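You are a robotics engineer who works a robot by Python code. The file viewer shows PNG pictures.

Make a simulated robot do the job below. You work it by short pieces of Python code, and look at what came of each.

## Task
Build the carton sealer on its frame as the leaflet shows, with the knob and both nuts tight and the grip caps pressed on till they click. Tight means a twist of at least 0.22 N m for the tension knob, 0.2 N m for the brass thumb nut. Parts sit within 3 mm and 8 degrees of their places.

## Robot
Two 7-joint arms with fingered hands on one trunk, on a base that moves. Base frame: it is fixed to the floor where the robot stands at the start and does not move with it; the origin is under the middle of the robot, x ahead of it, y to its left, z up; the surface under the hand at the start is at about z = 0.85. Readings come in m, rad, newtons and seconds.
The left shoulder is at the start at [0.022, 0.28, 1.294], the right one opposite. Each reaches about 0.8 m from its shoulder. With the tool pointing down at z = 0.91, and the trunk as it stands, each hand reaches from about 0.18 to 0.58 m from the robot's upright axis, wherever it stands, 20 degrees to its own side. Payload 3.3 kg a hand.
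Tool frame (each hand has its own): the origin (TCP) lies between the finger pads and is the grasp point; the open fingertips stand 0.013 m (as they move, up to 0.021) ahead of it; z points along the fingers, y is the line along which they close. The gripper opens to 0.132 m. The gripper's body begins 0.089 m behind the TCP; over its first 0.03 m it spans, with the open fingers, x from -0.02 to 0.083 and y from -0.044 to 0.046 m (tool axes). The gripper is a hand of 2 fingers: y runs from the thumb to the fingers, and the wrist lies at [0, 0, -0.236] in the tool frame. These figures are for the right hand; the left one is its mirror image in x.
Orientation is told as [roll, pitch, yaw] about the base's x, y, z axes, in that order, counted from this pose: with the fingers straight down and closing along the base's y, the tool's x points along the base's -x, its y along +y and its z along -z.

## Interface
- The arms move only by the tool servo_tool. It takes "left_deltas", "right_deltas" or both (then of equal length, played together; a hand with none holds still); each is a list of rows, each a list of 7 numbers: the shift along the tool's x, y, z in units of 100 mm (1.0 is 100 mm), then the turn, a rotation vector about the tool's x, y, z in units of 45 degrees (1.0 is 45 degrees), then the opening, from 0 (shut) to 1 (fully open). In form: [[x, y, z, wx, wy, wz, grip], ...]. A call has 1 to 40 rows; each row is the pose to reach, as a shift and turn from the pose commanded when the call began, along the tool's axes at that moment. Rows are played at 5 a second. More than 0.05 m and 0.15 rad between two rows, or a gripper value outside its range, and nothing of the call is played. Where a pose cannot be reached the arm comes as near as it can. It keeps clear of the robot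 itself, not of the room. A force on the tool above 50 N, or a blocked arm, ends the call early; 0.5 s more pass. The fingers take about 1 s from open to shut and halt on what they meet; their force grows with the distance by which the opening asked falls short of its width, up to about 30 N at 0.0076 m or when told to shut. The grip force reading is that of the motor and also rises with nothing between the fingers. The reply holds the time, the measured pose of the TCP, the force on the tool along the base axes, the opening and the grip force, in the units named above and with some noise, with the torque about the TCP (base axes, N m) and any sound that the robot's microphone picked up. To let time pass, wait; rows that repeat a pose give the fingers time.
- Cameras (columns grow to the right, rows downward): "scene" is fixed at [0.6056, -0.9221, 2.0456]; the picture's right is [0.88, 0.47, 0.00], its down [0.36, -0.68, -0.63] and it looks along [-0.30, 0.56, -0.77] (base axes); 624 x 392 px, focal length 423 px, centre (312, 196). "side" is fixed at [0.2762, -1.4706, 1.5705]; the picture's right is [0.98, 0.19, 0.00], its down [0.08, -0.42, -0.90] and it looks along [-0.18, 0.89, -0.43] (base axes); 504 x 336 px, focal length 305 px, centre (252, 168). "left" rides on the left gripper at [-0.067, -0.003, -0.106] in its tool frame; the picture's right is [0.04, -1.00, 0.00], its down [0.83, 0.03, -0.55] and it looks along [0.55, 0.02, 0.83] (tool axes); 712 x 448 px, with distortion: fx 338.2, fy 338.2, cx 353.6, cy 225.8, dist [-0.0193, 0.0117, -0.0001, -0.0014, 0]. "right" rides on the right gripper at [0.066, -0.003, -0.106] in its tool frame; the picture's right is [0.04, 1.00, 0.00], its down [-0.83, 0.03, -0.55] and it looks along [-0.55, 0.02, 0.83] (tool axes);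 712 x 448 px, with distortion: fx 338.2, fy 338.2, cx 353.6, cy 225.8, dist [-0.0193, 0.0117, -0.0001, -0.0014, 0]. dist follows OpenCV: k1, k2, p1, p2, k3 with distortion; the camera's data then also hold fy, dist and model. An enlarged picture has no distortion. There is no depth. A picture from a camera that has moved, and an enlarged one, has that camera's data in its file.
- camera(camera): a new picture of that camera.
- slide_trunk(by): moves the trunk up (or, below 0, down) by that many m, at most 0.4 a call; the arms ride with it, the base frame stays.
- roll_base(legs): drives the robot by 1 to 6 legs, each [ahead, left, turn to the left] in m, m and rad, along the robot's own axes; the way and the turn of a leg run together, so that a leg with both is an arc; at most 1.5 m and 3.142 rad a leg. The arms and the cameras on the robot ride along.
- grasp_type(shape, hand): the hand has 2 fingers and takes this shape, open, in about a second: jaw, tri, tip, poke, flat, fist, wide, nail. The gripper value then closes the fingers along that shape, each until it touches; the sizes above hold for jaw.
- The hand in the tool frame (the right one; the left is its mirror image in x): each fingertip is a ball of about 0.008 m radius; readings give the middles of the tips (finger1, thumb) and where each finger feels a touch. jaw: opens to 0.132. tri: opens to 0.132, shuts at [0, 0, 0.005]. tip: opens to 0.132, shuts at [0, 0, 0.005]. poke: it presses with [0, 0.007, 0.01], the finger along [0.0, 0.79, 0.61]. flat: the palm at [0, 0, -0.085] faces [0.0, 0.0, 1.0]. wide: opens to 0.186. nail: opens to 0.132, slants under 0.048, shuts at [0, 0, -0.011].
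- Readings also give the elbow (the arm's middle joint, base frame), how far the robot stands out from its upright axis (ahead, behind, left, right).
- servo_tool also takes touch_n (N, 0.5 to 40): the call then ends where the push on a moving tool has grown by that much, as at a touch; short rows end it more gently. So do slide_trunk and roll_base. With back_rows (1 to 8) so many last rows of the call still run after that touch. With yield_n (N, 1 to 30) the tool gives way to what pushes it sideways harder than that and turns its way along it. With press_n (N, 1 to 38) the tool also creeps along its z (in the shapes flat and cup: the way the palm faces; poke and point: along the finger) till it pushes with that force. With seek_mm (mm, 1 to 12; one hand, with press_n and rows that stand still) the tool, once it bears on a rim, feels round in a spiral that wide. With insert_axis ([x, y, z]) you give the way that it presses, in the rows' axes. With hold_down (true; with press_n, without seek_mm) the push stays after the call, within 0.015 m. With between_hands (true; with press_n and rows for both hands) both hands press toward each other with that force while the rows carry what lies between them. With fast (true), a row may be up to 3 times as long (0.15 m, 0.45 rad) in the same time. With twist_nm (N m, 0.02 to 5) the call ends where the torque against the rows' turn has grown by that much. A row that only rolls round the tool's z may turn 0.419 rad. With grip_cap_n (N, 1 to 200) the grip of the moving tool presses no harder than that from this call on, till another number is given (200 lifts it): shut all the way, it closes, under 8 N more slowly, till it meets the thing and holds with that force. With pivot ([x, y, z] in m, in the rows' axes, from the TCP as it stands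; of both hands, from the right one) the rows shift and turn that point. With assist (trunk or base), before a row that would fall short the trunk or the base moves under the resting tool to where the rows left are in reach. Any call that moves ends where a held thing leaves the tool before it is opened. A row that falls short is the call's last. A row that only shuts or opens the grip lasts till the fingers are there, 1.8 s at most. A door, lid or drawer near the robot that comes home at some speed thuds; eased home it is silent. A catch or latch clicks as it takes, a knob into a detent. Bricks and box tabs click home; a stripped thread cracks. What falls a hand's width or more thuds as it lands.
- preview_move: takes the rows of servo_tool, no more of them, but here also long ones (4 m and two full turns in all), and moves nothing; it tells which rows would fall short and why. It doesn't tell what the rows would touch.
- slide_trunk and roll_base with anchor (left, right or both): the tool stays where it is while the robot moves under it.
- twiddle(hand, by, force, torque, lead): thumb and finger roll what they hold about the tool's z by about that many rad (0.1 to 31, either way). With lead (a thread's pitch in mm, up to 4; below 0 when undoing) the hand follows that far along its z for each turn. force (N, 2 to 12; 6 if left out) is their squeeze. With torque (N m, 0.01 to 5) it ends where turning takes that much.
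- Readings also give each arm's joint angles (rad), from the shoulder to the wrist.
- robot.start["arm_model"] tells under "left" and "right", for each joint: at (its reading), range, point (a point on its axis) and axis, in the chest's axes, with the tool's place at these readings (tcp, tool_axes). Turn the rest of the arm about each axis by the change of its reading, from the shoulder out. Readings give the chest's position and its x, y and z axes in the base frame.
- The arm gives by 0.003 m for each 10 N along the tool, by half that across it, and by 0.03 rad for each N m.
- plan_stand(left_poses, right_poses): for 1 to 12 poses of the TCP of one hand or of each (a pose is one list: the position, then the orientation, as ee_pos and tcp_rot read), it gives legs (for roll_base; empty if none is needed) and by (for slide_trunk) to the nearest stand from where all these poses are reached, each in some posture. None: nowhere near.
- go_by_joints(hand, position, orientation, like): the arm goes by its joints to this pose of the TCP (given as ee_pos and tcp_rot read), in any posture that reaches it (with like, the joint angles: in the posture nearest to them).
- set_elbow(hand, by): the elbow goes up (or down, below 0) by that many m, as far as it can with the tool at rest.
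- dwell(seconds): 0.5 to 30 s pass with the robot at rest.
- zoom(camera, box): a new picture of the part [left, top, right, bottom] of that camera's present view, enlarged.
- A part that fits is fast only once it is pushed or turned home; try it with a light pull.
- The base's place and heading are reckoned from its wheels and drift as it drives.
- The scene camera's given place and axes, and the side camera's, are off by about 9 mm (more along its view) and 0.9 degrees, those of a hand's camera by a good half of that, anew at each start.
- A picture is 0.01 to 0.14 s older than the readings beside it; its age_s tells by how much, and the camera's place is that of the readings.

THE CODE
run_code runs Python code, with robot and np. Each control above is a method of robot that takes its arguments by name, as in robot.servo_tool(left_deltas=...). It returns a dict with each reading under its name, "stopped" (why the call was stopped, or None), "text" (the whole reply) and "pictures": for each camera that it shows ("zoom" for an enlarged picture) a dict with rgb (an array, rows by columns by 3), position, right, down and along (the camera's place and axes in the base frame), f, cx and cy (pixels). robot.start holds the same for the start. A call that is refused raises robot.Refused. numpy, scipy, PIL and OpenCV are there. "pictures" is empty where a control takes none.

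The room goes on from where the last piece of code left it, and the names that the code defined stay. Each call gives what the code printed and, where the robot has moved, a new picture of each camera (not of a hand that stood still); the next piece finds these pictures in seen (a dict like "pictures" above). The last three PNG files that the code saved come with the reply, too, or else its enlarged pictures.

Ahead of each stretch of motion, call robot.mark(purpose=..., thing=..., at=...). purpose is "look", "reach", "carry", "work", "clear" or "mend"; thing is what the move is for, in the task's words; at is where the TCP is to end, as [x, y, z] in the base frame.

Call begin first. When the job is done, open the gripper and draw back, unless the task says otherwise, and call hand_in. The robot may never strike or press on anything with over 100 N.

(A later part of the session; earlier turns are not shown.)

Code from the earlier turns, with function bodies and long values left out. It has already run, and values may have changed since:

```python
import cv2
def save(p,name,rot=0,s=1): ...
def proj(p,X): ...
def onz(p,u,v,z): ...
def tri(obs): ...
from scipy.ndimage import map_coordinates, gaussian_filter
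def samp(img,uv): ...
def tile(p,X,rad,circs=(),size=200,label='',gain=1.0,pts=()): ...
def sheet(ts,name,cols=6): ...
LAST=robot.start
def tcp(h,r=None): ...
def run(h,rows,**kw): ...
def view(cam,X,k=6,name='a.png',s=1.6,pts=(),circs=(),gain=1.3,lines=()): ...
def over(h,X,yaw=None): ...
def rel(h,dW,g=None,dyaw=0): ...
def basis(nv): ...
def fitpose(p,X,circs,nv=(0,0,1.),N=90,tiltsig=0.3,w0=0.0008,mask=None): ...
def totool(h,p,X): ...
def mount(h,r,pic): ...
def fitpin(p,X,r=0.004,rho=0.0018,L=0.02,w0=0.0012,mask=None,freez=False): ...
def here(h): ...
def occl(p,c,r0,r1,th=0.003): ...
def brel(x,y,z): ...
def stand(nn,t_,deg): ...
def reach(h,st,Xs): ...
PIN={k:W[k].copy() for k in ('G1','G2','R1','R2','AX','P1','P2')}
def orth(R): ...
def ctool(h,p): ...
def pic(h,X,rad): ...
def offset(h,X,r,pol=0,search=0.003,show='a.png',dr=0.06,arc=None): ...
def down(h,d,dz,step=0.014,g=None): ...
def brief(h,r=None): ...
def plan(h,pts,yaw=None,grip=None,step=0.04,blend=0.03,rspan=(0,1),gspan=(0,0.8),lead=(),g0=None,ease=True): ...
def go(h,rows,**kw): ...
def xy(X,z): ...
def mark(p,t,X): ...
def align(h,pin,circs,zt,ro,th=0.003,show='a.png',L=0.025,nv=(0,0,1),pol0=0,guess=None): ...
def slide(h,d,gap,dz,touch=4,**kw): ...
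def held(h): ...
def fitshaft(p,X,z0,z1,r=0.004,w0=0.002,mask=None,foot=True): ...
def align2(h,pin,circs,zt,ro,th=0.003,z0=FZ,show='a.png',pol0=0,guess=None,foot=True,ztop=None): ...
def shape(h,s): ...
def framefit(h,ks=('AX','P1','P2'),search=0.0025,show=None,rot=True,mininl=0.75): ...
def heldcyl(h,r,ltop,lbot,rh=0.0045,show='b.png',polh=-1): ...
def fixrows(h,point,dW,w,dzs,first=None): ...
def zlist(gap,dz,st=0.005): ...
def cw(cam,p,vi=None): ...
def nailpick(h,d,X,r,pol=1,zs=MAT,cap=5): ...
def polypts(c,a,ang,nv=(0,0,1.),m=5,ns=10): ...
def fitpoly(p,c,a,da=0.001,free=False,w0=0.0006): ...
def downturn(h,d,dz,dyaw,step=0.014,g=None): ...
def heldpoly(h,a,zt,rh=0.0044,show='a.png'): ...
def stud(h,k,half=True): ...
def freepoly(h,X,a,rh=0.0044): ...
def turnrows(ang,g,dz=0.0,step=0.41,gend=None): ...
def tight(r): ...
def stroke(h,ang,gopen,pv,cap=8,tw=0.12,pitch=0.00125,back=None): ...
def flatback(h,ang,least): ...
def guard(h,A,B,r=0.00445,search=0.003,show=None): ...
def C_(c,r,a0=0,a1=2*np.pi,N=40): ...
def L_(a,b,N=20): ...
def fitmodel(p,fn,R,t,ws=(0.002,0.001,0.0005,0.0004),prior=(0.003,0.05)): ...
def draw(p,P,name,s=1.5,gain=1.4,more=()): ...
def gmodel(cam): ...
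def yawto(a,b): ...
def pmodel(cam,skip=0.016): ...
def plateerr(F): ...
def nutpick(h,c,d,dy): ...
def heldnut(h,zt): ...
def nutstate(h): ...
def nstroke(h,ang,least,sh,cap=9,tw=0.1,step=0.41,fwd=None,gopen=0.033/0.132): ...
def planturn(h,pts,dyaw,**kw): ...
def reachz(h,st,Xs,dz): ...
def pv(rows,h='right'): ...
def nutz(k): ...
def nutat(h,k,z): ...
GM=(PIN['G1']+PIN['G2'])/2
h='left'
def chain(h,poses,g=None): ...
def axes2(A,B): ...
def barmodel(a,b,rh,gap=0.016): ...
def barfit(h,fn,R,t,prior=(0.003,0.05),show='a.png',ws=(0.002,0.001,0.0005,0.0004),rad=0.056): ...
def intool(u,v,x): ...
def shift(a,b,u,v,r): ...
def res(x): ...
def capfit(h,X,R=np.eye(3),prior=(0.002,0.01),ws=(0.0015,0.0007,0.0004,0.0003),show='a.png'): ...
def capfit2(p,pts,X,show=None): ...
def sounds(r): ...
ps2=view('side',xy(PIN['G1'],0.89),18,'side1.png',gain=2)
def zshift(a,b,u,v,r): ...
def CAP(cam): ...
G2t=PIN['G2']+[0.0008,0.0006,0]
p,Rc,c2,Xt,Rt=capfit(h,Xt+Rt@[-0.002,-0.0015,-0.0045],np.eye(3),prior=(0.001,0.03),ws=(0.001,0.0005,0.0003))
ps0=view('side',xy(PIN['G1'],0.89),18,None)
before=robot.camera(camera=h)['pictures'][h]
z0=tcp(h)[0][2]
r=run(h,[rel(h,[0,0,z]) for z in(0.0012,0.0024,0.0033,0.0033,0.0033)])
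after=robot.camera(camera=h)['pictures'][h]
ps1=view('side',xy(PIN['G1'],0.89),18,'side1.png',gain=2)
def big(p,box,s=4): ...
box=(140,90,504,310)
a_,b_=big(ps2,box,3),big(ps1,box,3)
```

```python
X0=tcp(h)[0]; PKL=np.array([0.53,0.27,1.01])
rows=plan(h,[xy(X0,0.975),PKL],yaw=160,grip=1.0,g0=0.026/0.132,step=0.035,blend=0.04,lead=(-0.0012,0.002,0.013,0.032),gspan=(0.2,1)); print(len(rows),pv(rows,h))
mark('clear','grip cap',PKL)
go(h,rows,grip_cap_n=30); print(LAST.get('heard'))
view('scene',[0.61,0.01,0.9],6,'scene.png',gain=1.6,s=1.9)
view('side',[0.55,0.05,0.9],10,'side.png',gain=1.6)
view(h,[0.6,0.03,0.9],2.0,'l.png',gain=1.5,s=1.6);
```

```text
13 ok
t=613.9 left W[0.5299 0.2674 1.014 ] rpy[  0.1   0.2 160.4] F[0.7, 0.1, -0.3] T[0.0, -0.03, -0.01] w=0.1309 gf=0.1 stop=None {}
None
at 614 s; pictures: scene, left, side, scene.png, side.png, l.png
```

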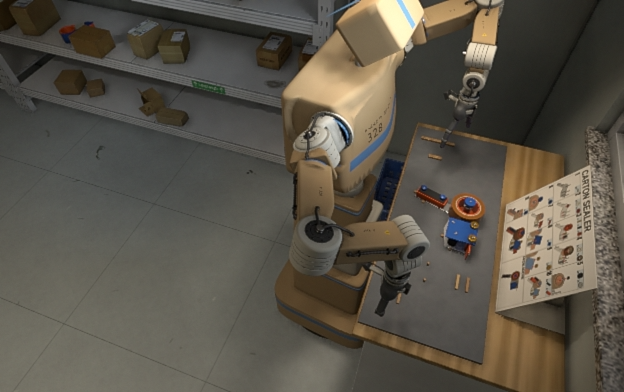

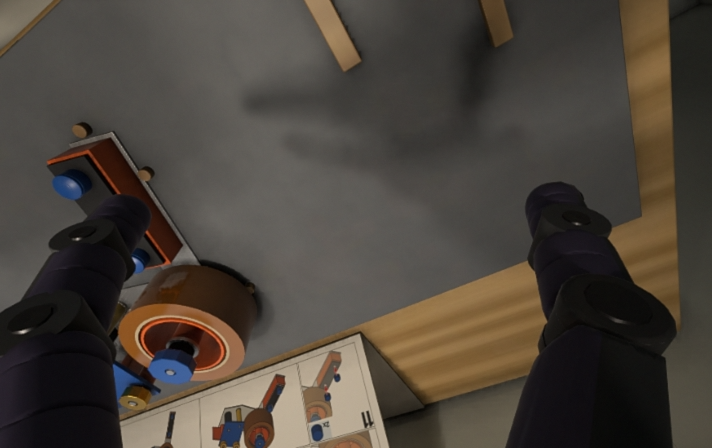

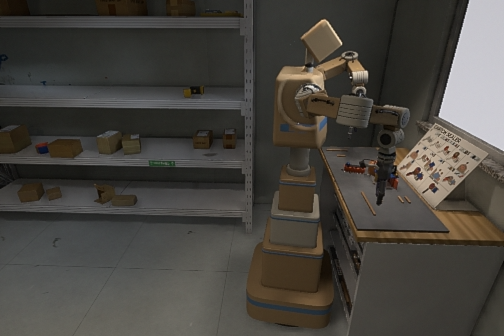

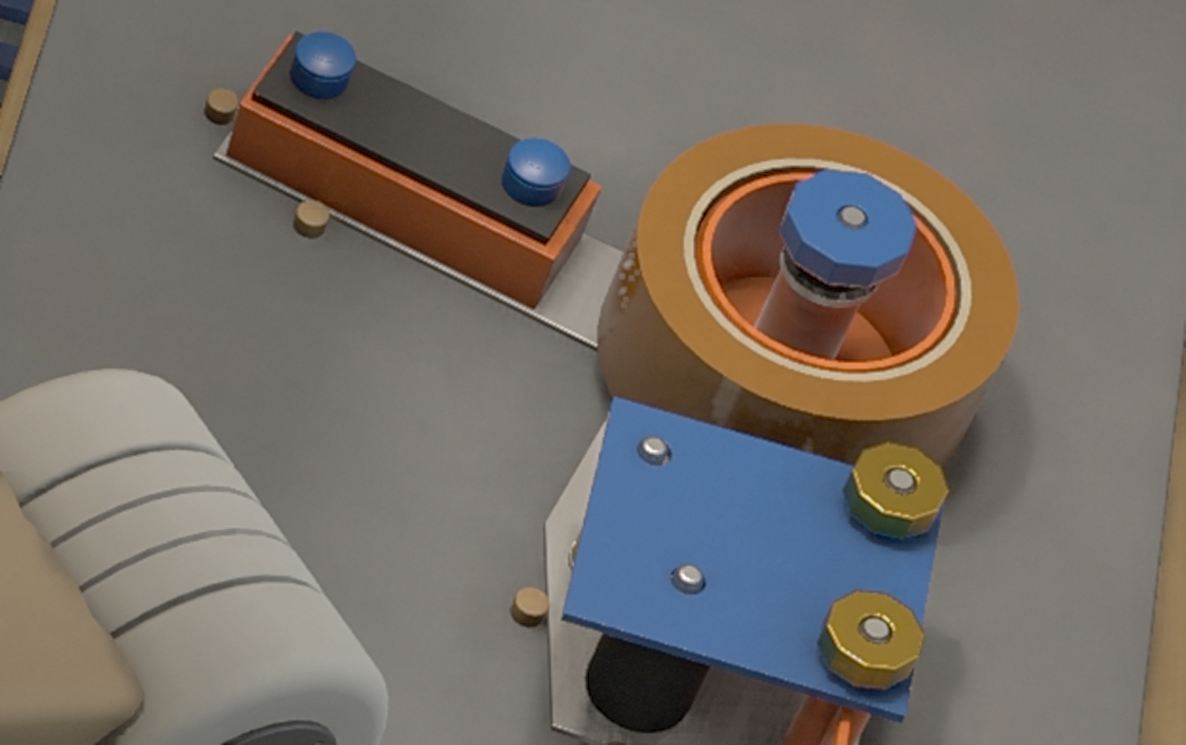

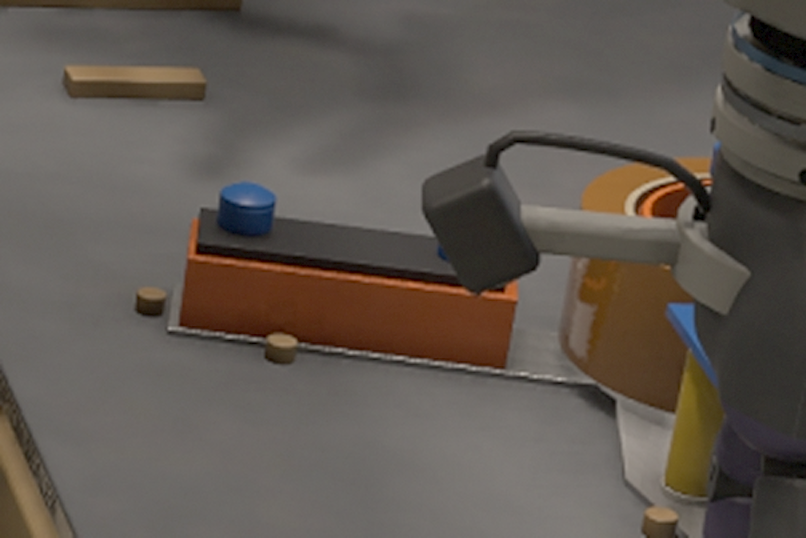

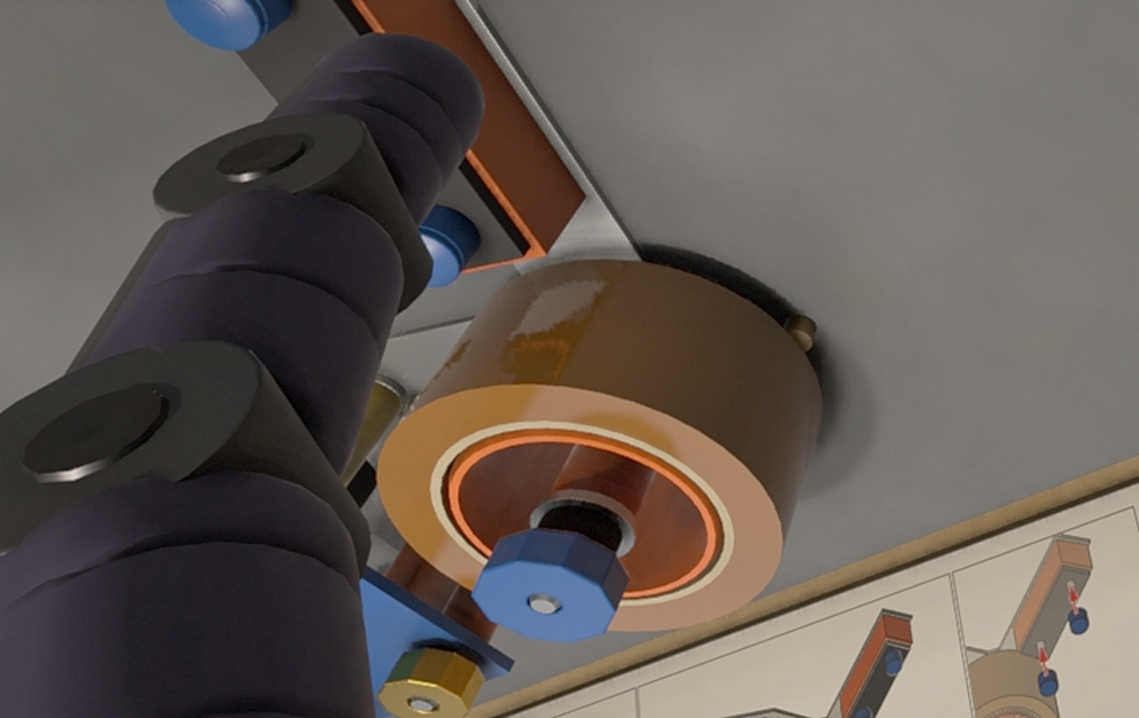

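```python
ts=[]
for k in('G1','G2'):
    X=xy(PIN[k]+[0.0007,0.0008,0],0.8964)
    p=view('scene',X+[0,0,0.006],6,None)
    ts.append(tile(p,X+[0,0,0.006],0.016,[(X,0.009),(X+[0,0,0.011],0.009)],size=300,gain=1.8,label=k))
for k,a0 in(('P1',29.4),('P2',0.9)):
    X=xy(PIN[k]+[0.0008,0.0008,0],0.9376); p=view('scene',X,6,None); c,a_,an,nv,inl=fitpoly(p,X,0.0122,0.0012); print(k,c,round(np.degrees(an),1),'was',a0,round(inl,2))
    ts.append(tile(p,X,0.02,[(c,0.0126)],size=300,gain=1.6,label=k))
sheet(ts,'a.png',4)
s0=robot.start['pictures']['scene']['rgb']; s1=robot.camera(camera='scene')['pictures']['scene']['rgb']
save(np.hstack([cv2.resize(s[100:392,330:624],None,fx=2.4,fy=2.4,interpolation=cv2.INTER_CUBIC) for s in(s0,s1)]),'cmp.png')
view('scene',[0.67,-0.05,0.89],9,'b.png',gain=1.8,s=1.5);
```

```text
P1 [ 0.6978 -0.0152  0.9376] 1.7 was 29.4 0.3
P2 [ 0.7052 -0.0668  0.9376] 3.0 was 0.9 0.28
at 614 s; pictures: a.png, cmp.png, b.png
```

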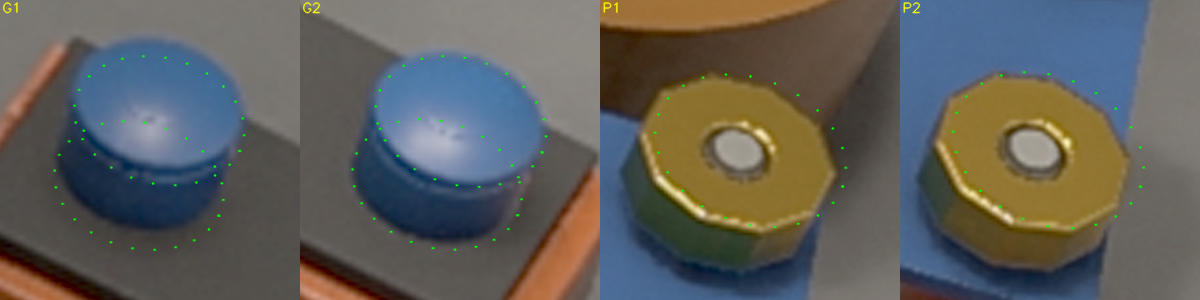

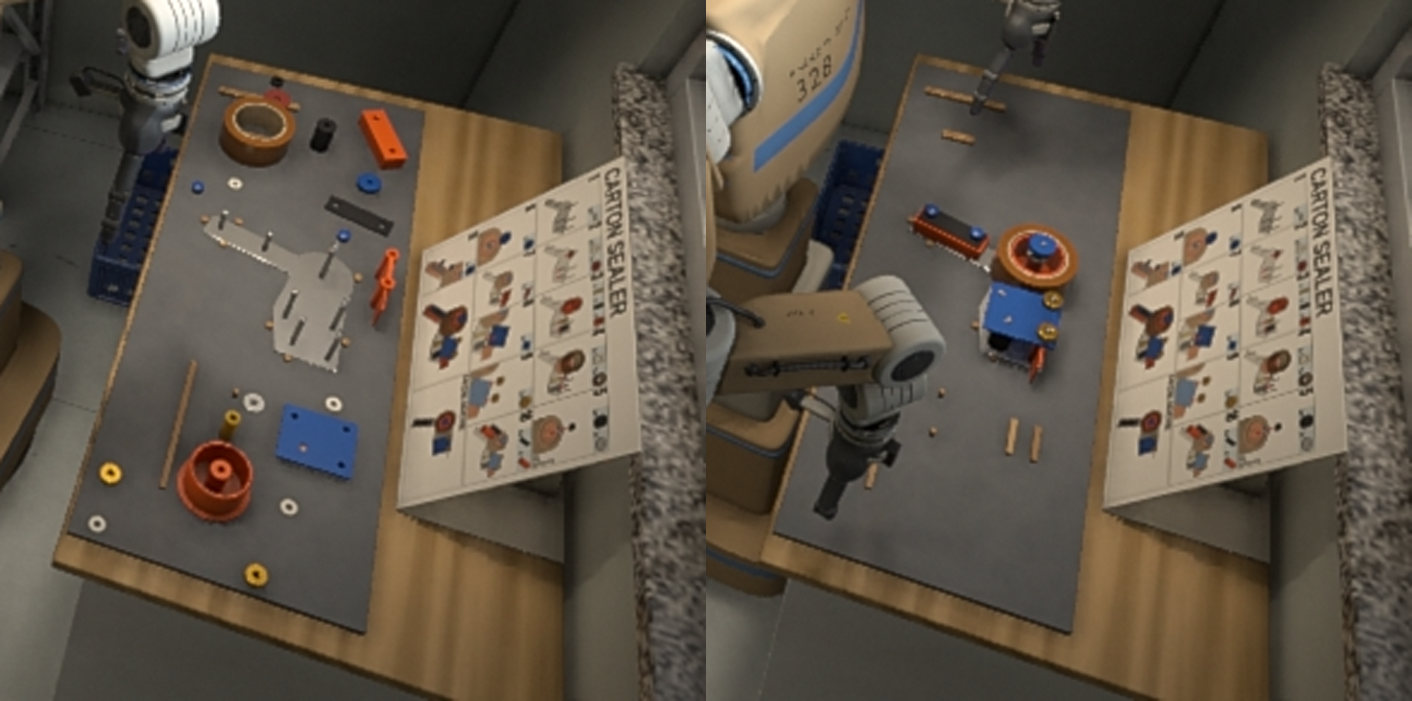

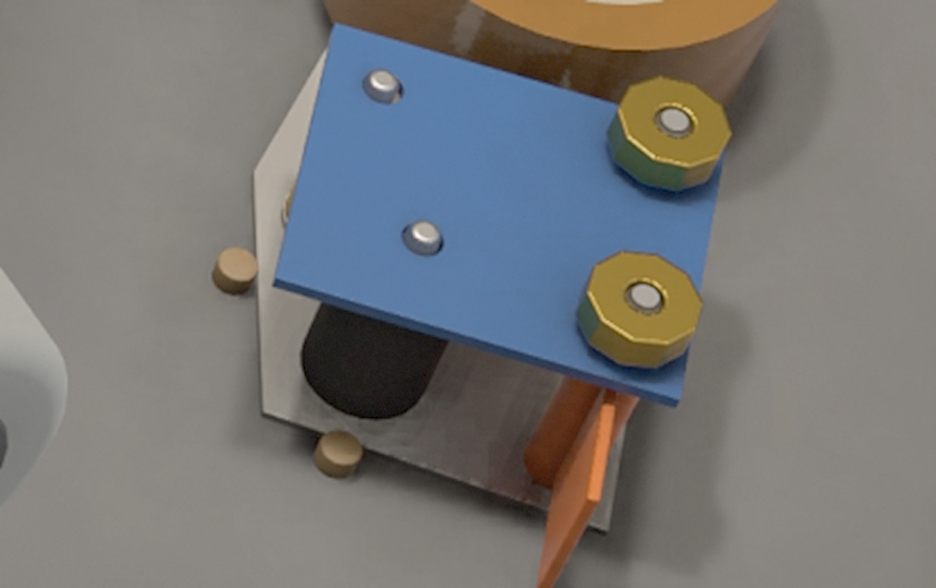

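```python
def fit2d(p,fn,X,R=np.eye(3),w=0.002):
    """shift a model only across the view; returns the picture point of its origin"""
    img=gaussian_filter(np.sqrt(p['rgb'].astype(np.float32)/255),(1.2,1.2,0)); X=np.array(X,float)
    parts=fn(R.T@(p['position']-X)); Pb=np.vstack([a for a,_ in parts]); Tb=np.vstack([b for _,b in parts]); P=X+Pb@R.T
    uv=proj(p,P); tv=proj(p,P+1e-4*Tb@R.T)-uv; nn=np.stack([-tv[:,1],tv[:,0]],1); nn/=np.linalg.norm(nn,axis=1)[:,None]
    k=p['f']/np.linalg.norm(X-p['position']); s=np.linspace(-w*k,w*k,61); best=(-1,None)
    for du in s:
        Q=uv[None]+np.stack([np.full(61,du),s],1)[:,None]; g=np.linalg.norm(samp(img,Q-nn)-samp(img,Q+nn),axis=-1).mean(1); i=g.argmax()
        if g[i]>best[0]: best=(g[i],np.array([du,s[i]]))
    return proj(p,X)+best[1]
def CAPS(cam):
    a=np.arctan2(cam[1],cam[0]); e=[np.array([np.cos(a+s*np.pi/2),np.sin(a+s*np.pi/2),0])*0.009 for s in(-1,1)]
    return [C_([0,0,0],0.009,a-1.4,a+1.4,30),C_([0,0,0.011],0.009,a-1.4,a+1.4,30)]+[L_(x,x+[0,0,0.011],12) for x in e]
for k,cams in(('G1',('scene','side','left')),('G2',('scene','left'))):
    X=xy(PIN[k]+[0.0007,0.0015,0],0.8964); obs=[]; ts=[]
    for cam in cams:
        p=view(cam,X+[0,0,0.006],6,None); u=fit2d(p,CAPS,X,w=0.003); obs.append((p,*u)); Y=onz(p,*u,0.8964); print(k,cam,Y)
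    print(k,tri(obs),tri(obs[:2]))
Rg=axes2(PIN['G1'],PIN['G2']+[0,-0.001,0]); X=xy(GM+[0,0.001,0],0.8964); obs=[]
def PL2(cam): return [L_([-0.0478,-0.015,-0.005],[0.02,-0.015,-0.005],40),L_([-0.0478,-0.015,0],[-0.0478,0.015,0],20),L_([-0.02,0.015,0],[0.02,0.015,0],30)]
for cam in('scene','side'):
    p=view(cam,X,6,None); u=fit2d(p,PL2,X,Rg,w=0.003); obs.append((p,*u)); print('plate',cam,onz(p,*u,0.8964))
print(tri(obs))
view('side',xy(PIN['G1'],0.9),30,'side.png',gain=2.0); view('left',xy(PIN['G1'],0.9),6,'l1.png',gain=2.2,s=1.1); view('left',xy(PIN['G2'],0.9),6,'l2.png',gain=2.2,s=1.1);
```

```text
G1 scene [0.5023 0.0823 0.8964]
G1 side [0.5029 0.0836 0.8964]
G1 left [0.5019 0.0796 0.8964]
G1 (array([0.5022, 0.0809, 0.8977]), [0.0002793582738590272, 0.00032206257231693616, 0.000517367232440522]) (array([0.5025, 0.0813, 0.8974]), [9.849132843289045e-05, 9.849132843296106e-05])
G2 scene [0.5725 0.0726 0.8964]
G2 left [0.5719 0.072  0.8964]
G2 (array([0.5722, 0.0722, 0.8966]), [0.0003506709666557718, 0.00035067096665574495]) (array([0.5722, 0.0722, 0.8966]), [0.0003506709666557718, 0.00035067096665574495])
plate scene [0.536  0.0766 0.8964]
plate side [0.5357 0.077  0.8964]
(array([0.5358, 0.0765, 0.8965]), [0.0001557723760058274, 0.00015577237600578677])
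at 614 s; pictures: side.png, l1.png, l2.png
```

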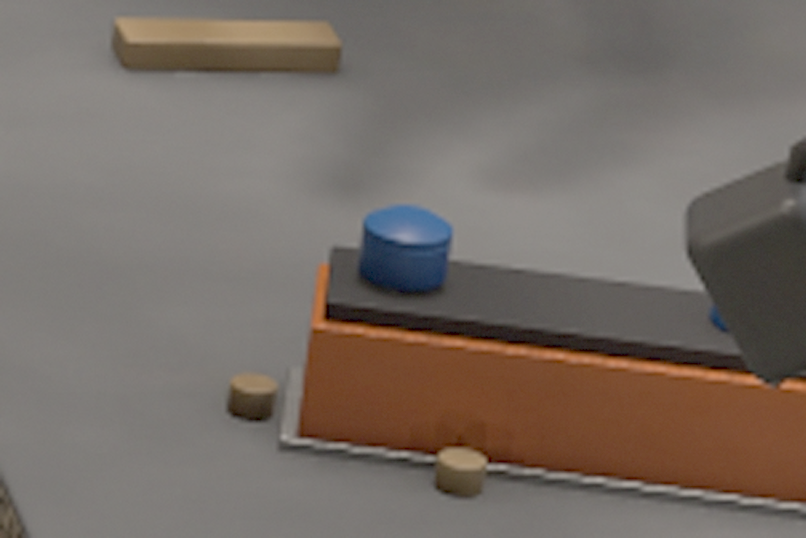

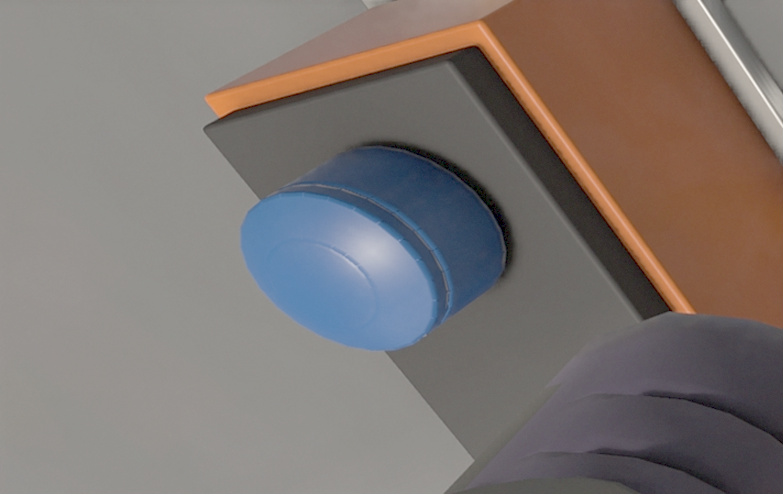

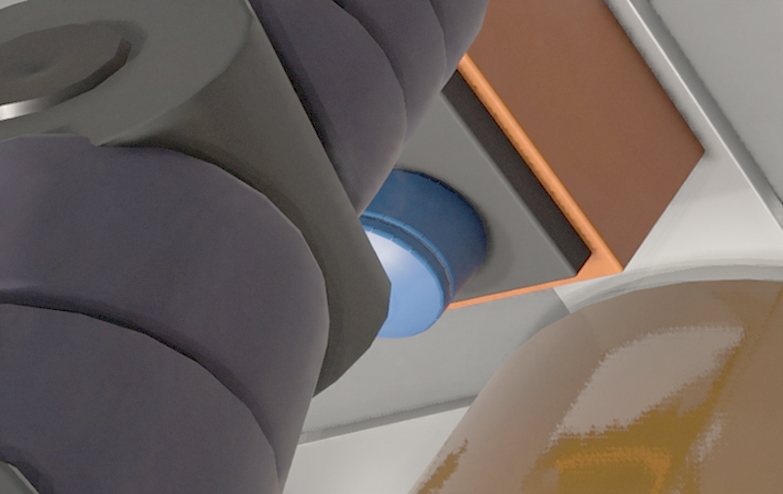

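```python
CP=np.array([0.5023,0.0809,0.8977]); T=xy(CP,0.928)
rows=plan(h,[xy(T,0.965),T],yaw=160,grip=0.0,step=0.033,blend=0.05,gspan=(0,0.55)); print(len(rows),pv(rows,h))
mark('mend','grip cap',xy(CP,0.9065))
go(h,rows,grip_cap_n=20); print(LAST['left_fingertips'])
p=view(h,CP+[0,0,0.008],4,'l.png',gain=2,s=1.2,circs=[(CP,0.009),(CP+[0,0,0.011],0.009)])
view('side',xy(CP,0.915),22,'side.png',gain=2.0);
```

```text
8 ok
t=615.9 left W[0.4996 0.0827 0.9281] rpy[ -0.3  -0.3 160. ] F[0.2, 0.1, -0.7] T[0.01, 0.0, 0.0] w=0.0698 gf=0.0 stop=None {}
[[0.0002, 0.0379, -0.0017], [-0.0002, -0.0461, 0.0047]]
at 618 s; pictures: scene, left, side, l.png, side.png
```

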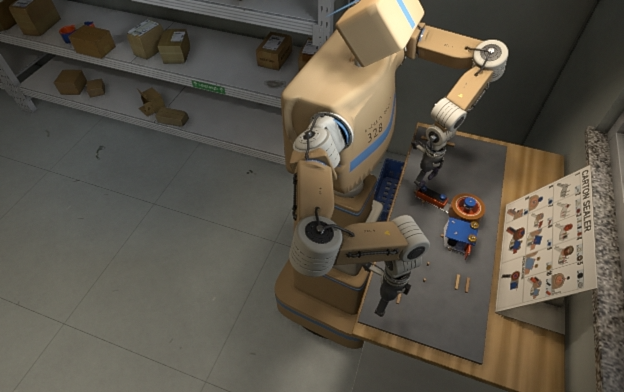

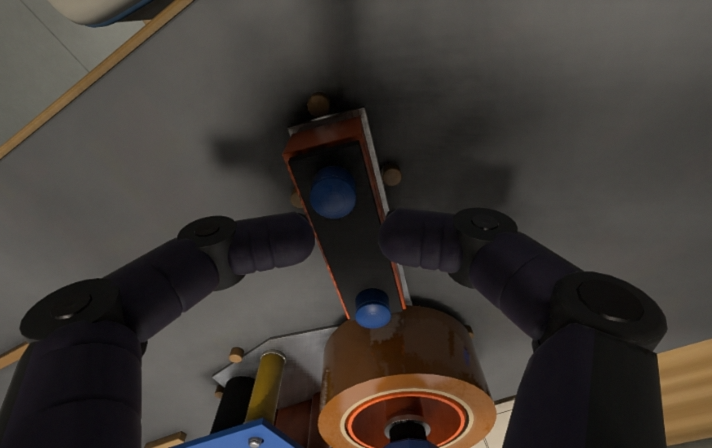

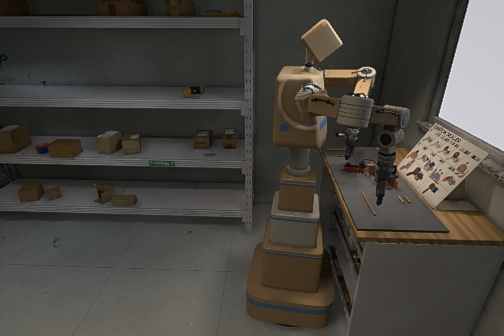

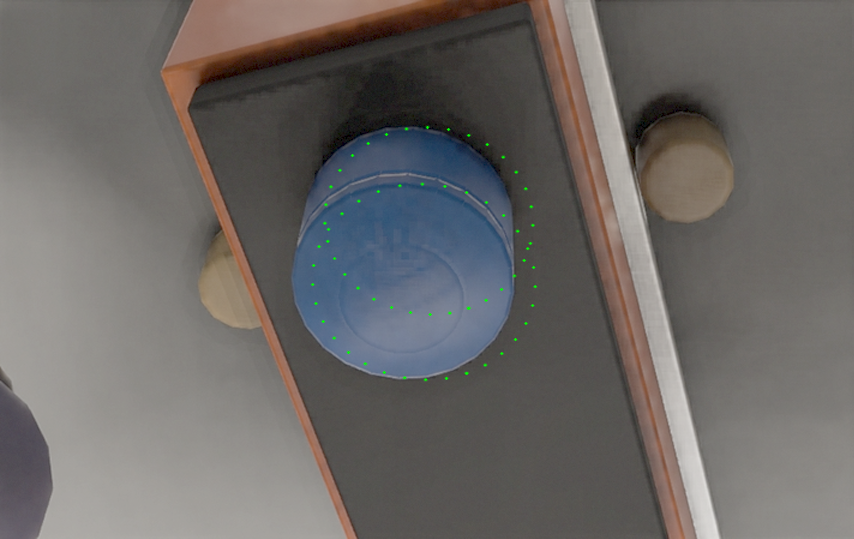

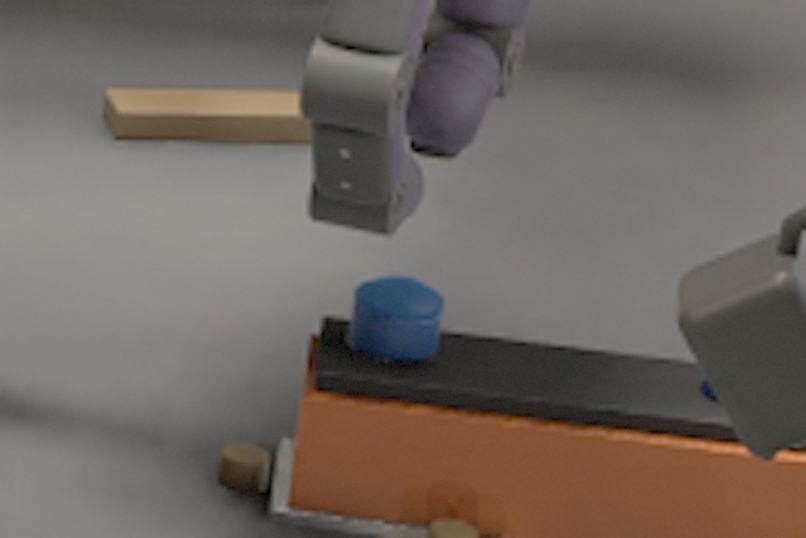

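```python
psA=view('side',xy(PIN['G1'],0.89),18,None)
cc=xy(onz(p,402/1.2,298/1.2,CP[2]+0.0135),CP[2]); p,Rc,cc,Xt,Rt=capfit(h,cc,prior=(0.0005,0.005),ws=(0.0005,0.0004,0.0003),show=None)
d=cc-(Xt+Rt@[0,-0.0006,0]); dz=0.9125-tcp(h)[0][2]; print(d*1000)
run(h,[rel(h,[d[0]*a,d[1]*a,dz*b],0.0) for a,b in((0.5,0),(1,0.1),(1,0.35),(1,0.7),(1,1))],grip_cap_n=30); print(LAST['left_fingertips'])
view(h,CP+[0,0,0.012],3.5,'l.png',gain=2,s=1.1)
view('side',xy(CP,0.91),22,'side.png',gain=2.0);
```

```text
cap base [0.5018 0.0792 0.8973] tilt [ 0.3 -0. ] in tool [ 3.4  1.9 30.5] inl 0.86
[  2.2695  -3.3475 -30.4956]
t=619.5 left W[0.5041 0.0795 0.912 ] rpy[ -0.3  -0.3 160. ] F[0.3, 0.4, 0.7] T[0.01, -0.02, -0.03] w=0.0 gf=29.9 stop=None {}
[[0.0001, 0.0032, -0.0121], [-0.0003, -0.0066, -0.012]]
at 620 s; pictures: scene, left, side, l.png, side.png
```

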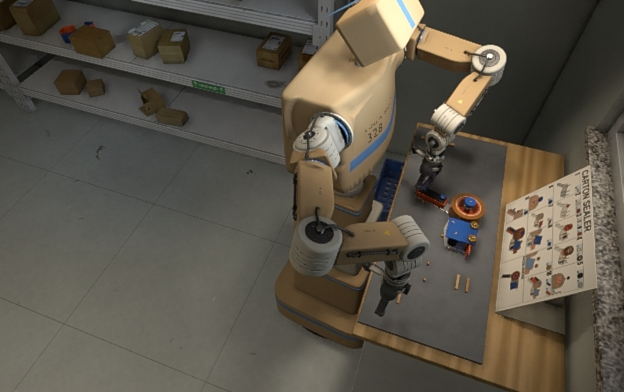

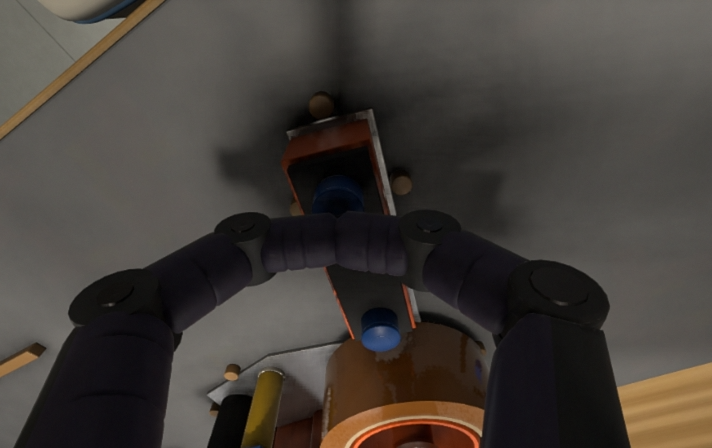

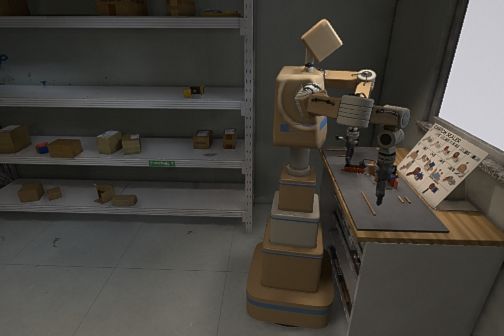

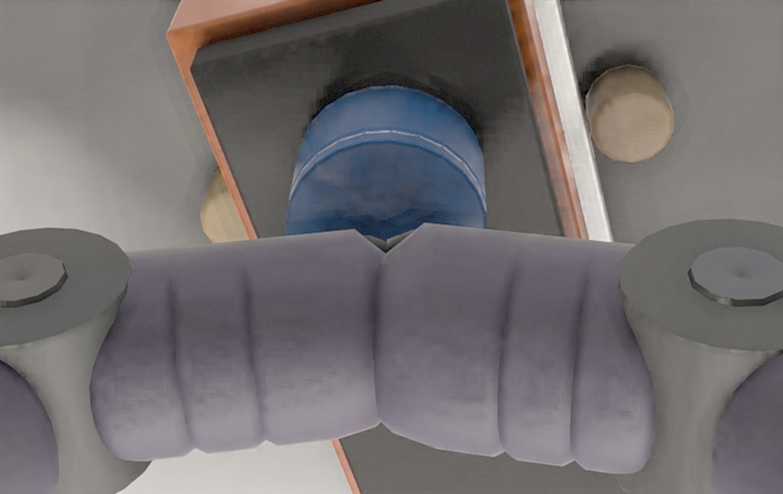

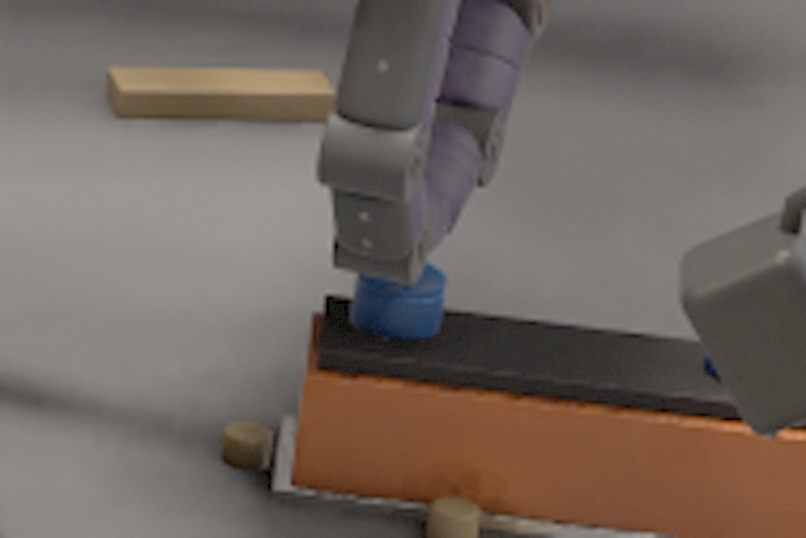

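```python
mark('work','grip cap',xy(CP,0.9055))
r=run(h,[rel(h,[0,0,z]) for z in(-0.003,-0.0055,-0.0075,-0.0095,-0.0115,-0.013,-0.0145,-0.016,-0.0175)],touch_n=22); print(r.get('heard'),LAST['left_fingertips'])
psB=view('side',xy(PIN['G1'],0.89),18,'side.png',gain=2)
print('cap base',zshift(psA,psB,410,238,14),'block',zshift(psA,psB,325,280,16),'frame end',zshift(psA,psB,305,395,14),'peg',zshift(psA,psB,258,355,16))
view(h,CP+[0,0,0.008],3.5,'l.png',gain=2,s=1.1);
```

```text
t=621.5 left W[0.5035 0.0791 0.9058] rpy[ -0.3  -0.2 160.1] F[0.9, -0.2, 3.5] T[0.05, 0.0, -0.01] w=0.0 gf=30.0 stop=stopped in row 7 (left hand): the force on the tool changed by as much as was asked; the commanded pose now li {}
None [[0.0001, 0.0032, -0.0121], [0.0, -0.0077, -0.0133]]
cap base (array([8.27, 1.47], dtype=float32), 0.941) block (array([0.12, 0.64], dtype=float32), 0.987) frame end (array([0.08, 0.  ], dtype=float32), 0.998) peg (array([ 0.1 , -0.18], dtype=float32), 0.976)
at 622 s; pictures: scene, left, side, side.png, l.png
```

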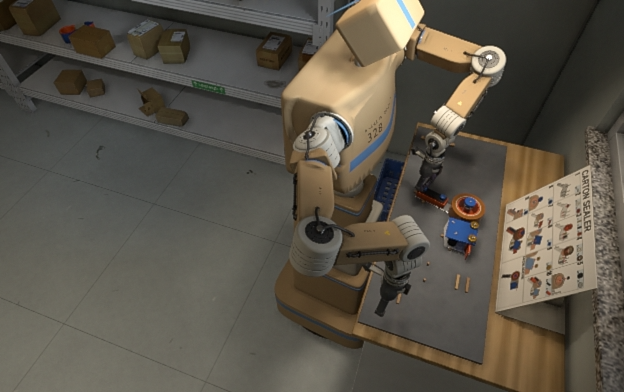

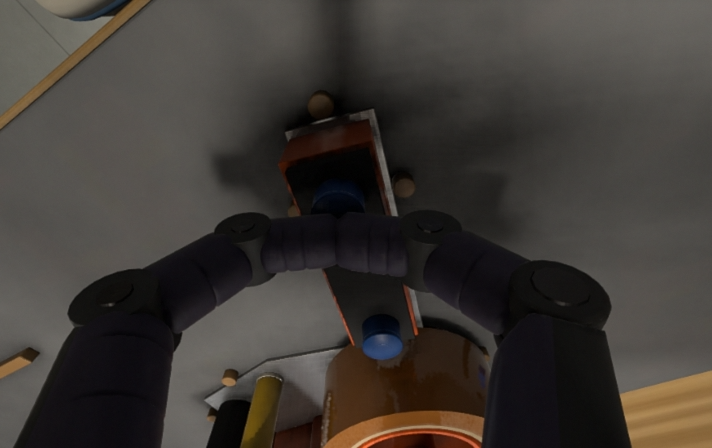

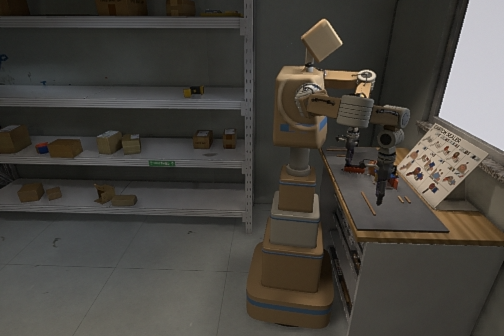

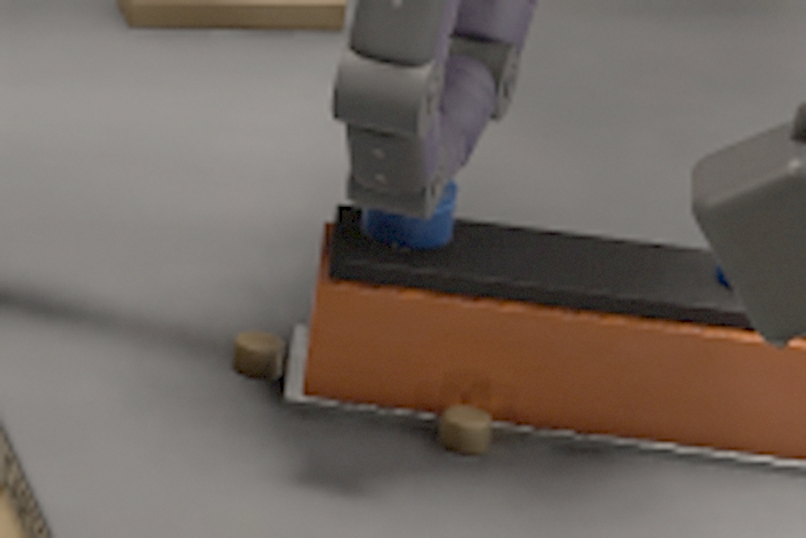

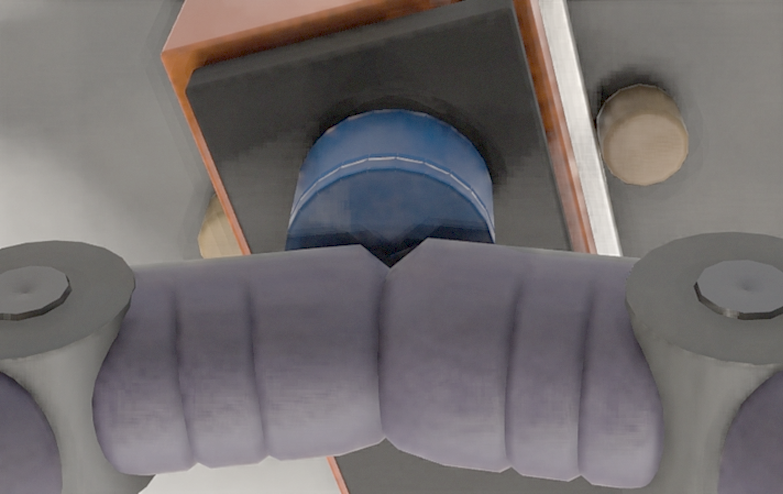

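```python
X0=tcp(h)[0]; PKL=np.array([0.50,0.25,1.01])
rows=plan(h,[xy(X0,0.975),PKL],yaw=160,grip=1.0,step=0.035,blend=0.04,lead=(0.005,0.017,0.036),gspan=(0,0.8)); print(len(rows),pv(rows,h))
mark('clear','grip cap',PKL)
go(h,rows,grip_cap_n=30); print(LAST.get('heard'))
for k,cams in(('G1',('scene','side')),):
    X=xy(PIN[k]+[0.0007,0.0015,0],0.8964); obs=[]
    for cam in cams:
        p=view(cam,X+[0,0,0.006],6,None); u=fit2d(p,CAPS,X,w=0.003); obs.append((p,*u)); print(k,cam,onz(p,*u,0.8964))
    print(k,tri(obs))
view('scene',[0.61,0.0,0.9],5.2,'scene.png',gain=1.6,s=1.9); print(LAST['right_grip_width'],LAST['left_grip_width'])
```

```text
10 ok
t=624.0 left W[0.5021 0.2522 1.0113] rpy[  0.2  -0.3 159.4] F[1.1, 1.1, 0.4] T[-0.02, 0.0, 0.0] w=0.1292 gf=0.1 stop=None {}
None
G1 scene [0.5023 0.0823 0.8964]
G1 side [0.5029 0.0836 0.8964]
G1 (array([0.5025, 0.0813, 0.8974]), [9.849132843289045e-05, 9.849132843296106e-05])
0.0492 0.1292
at 624 s; pictures: scene, left, side, scene.png
```

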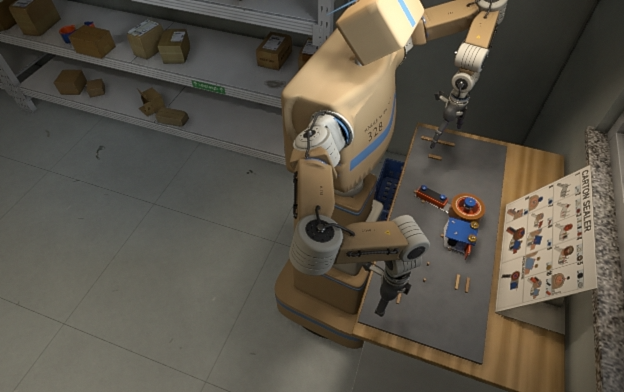

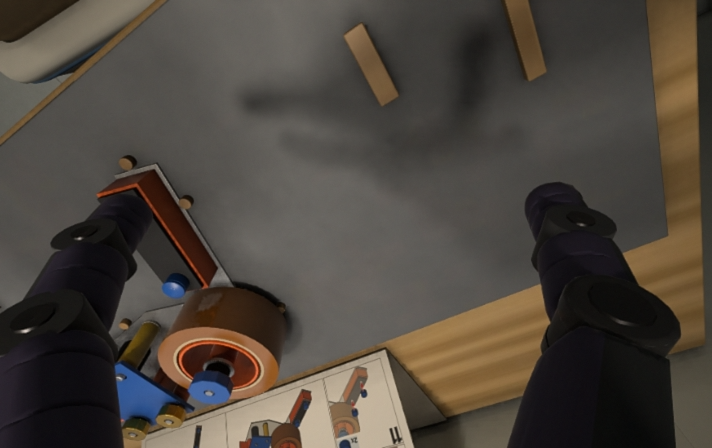

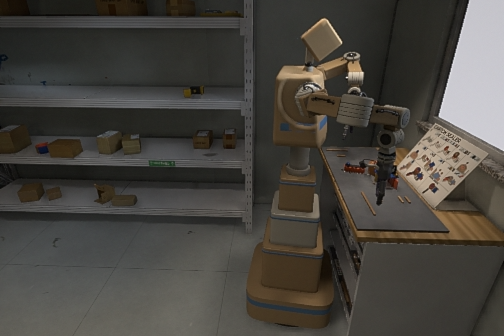

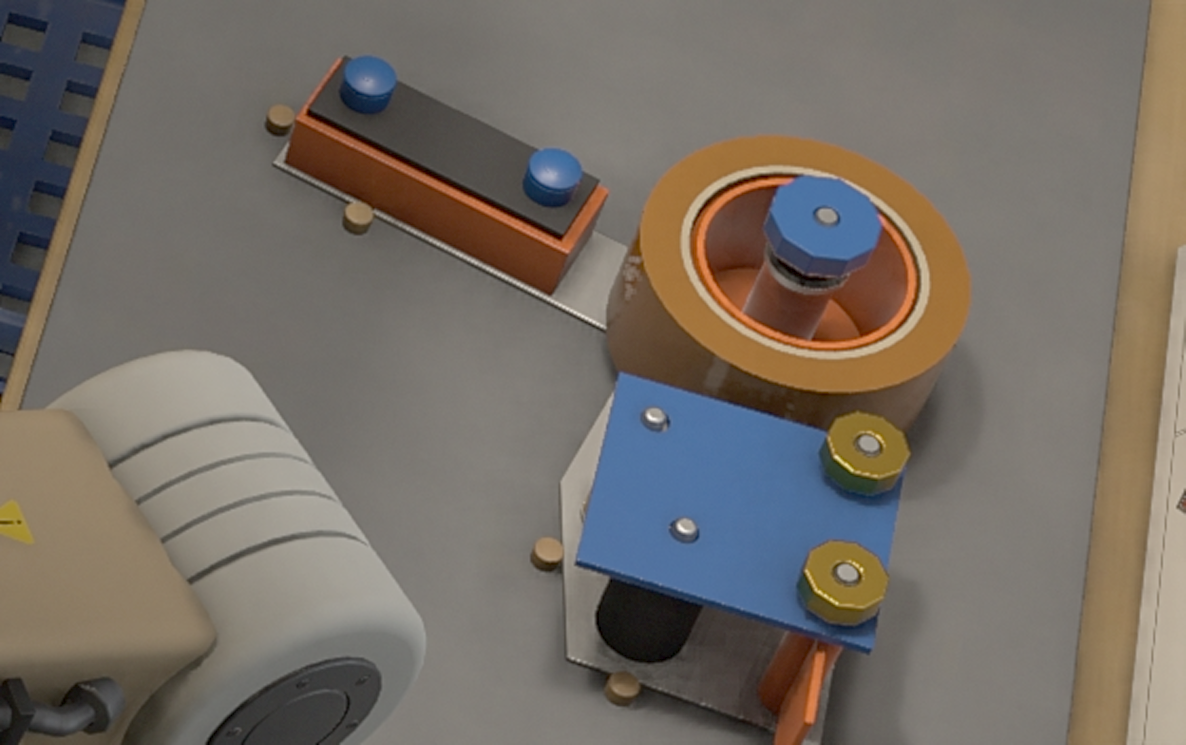

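Request:
hand_in()

```text
Handed in.
```

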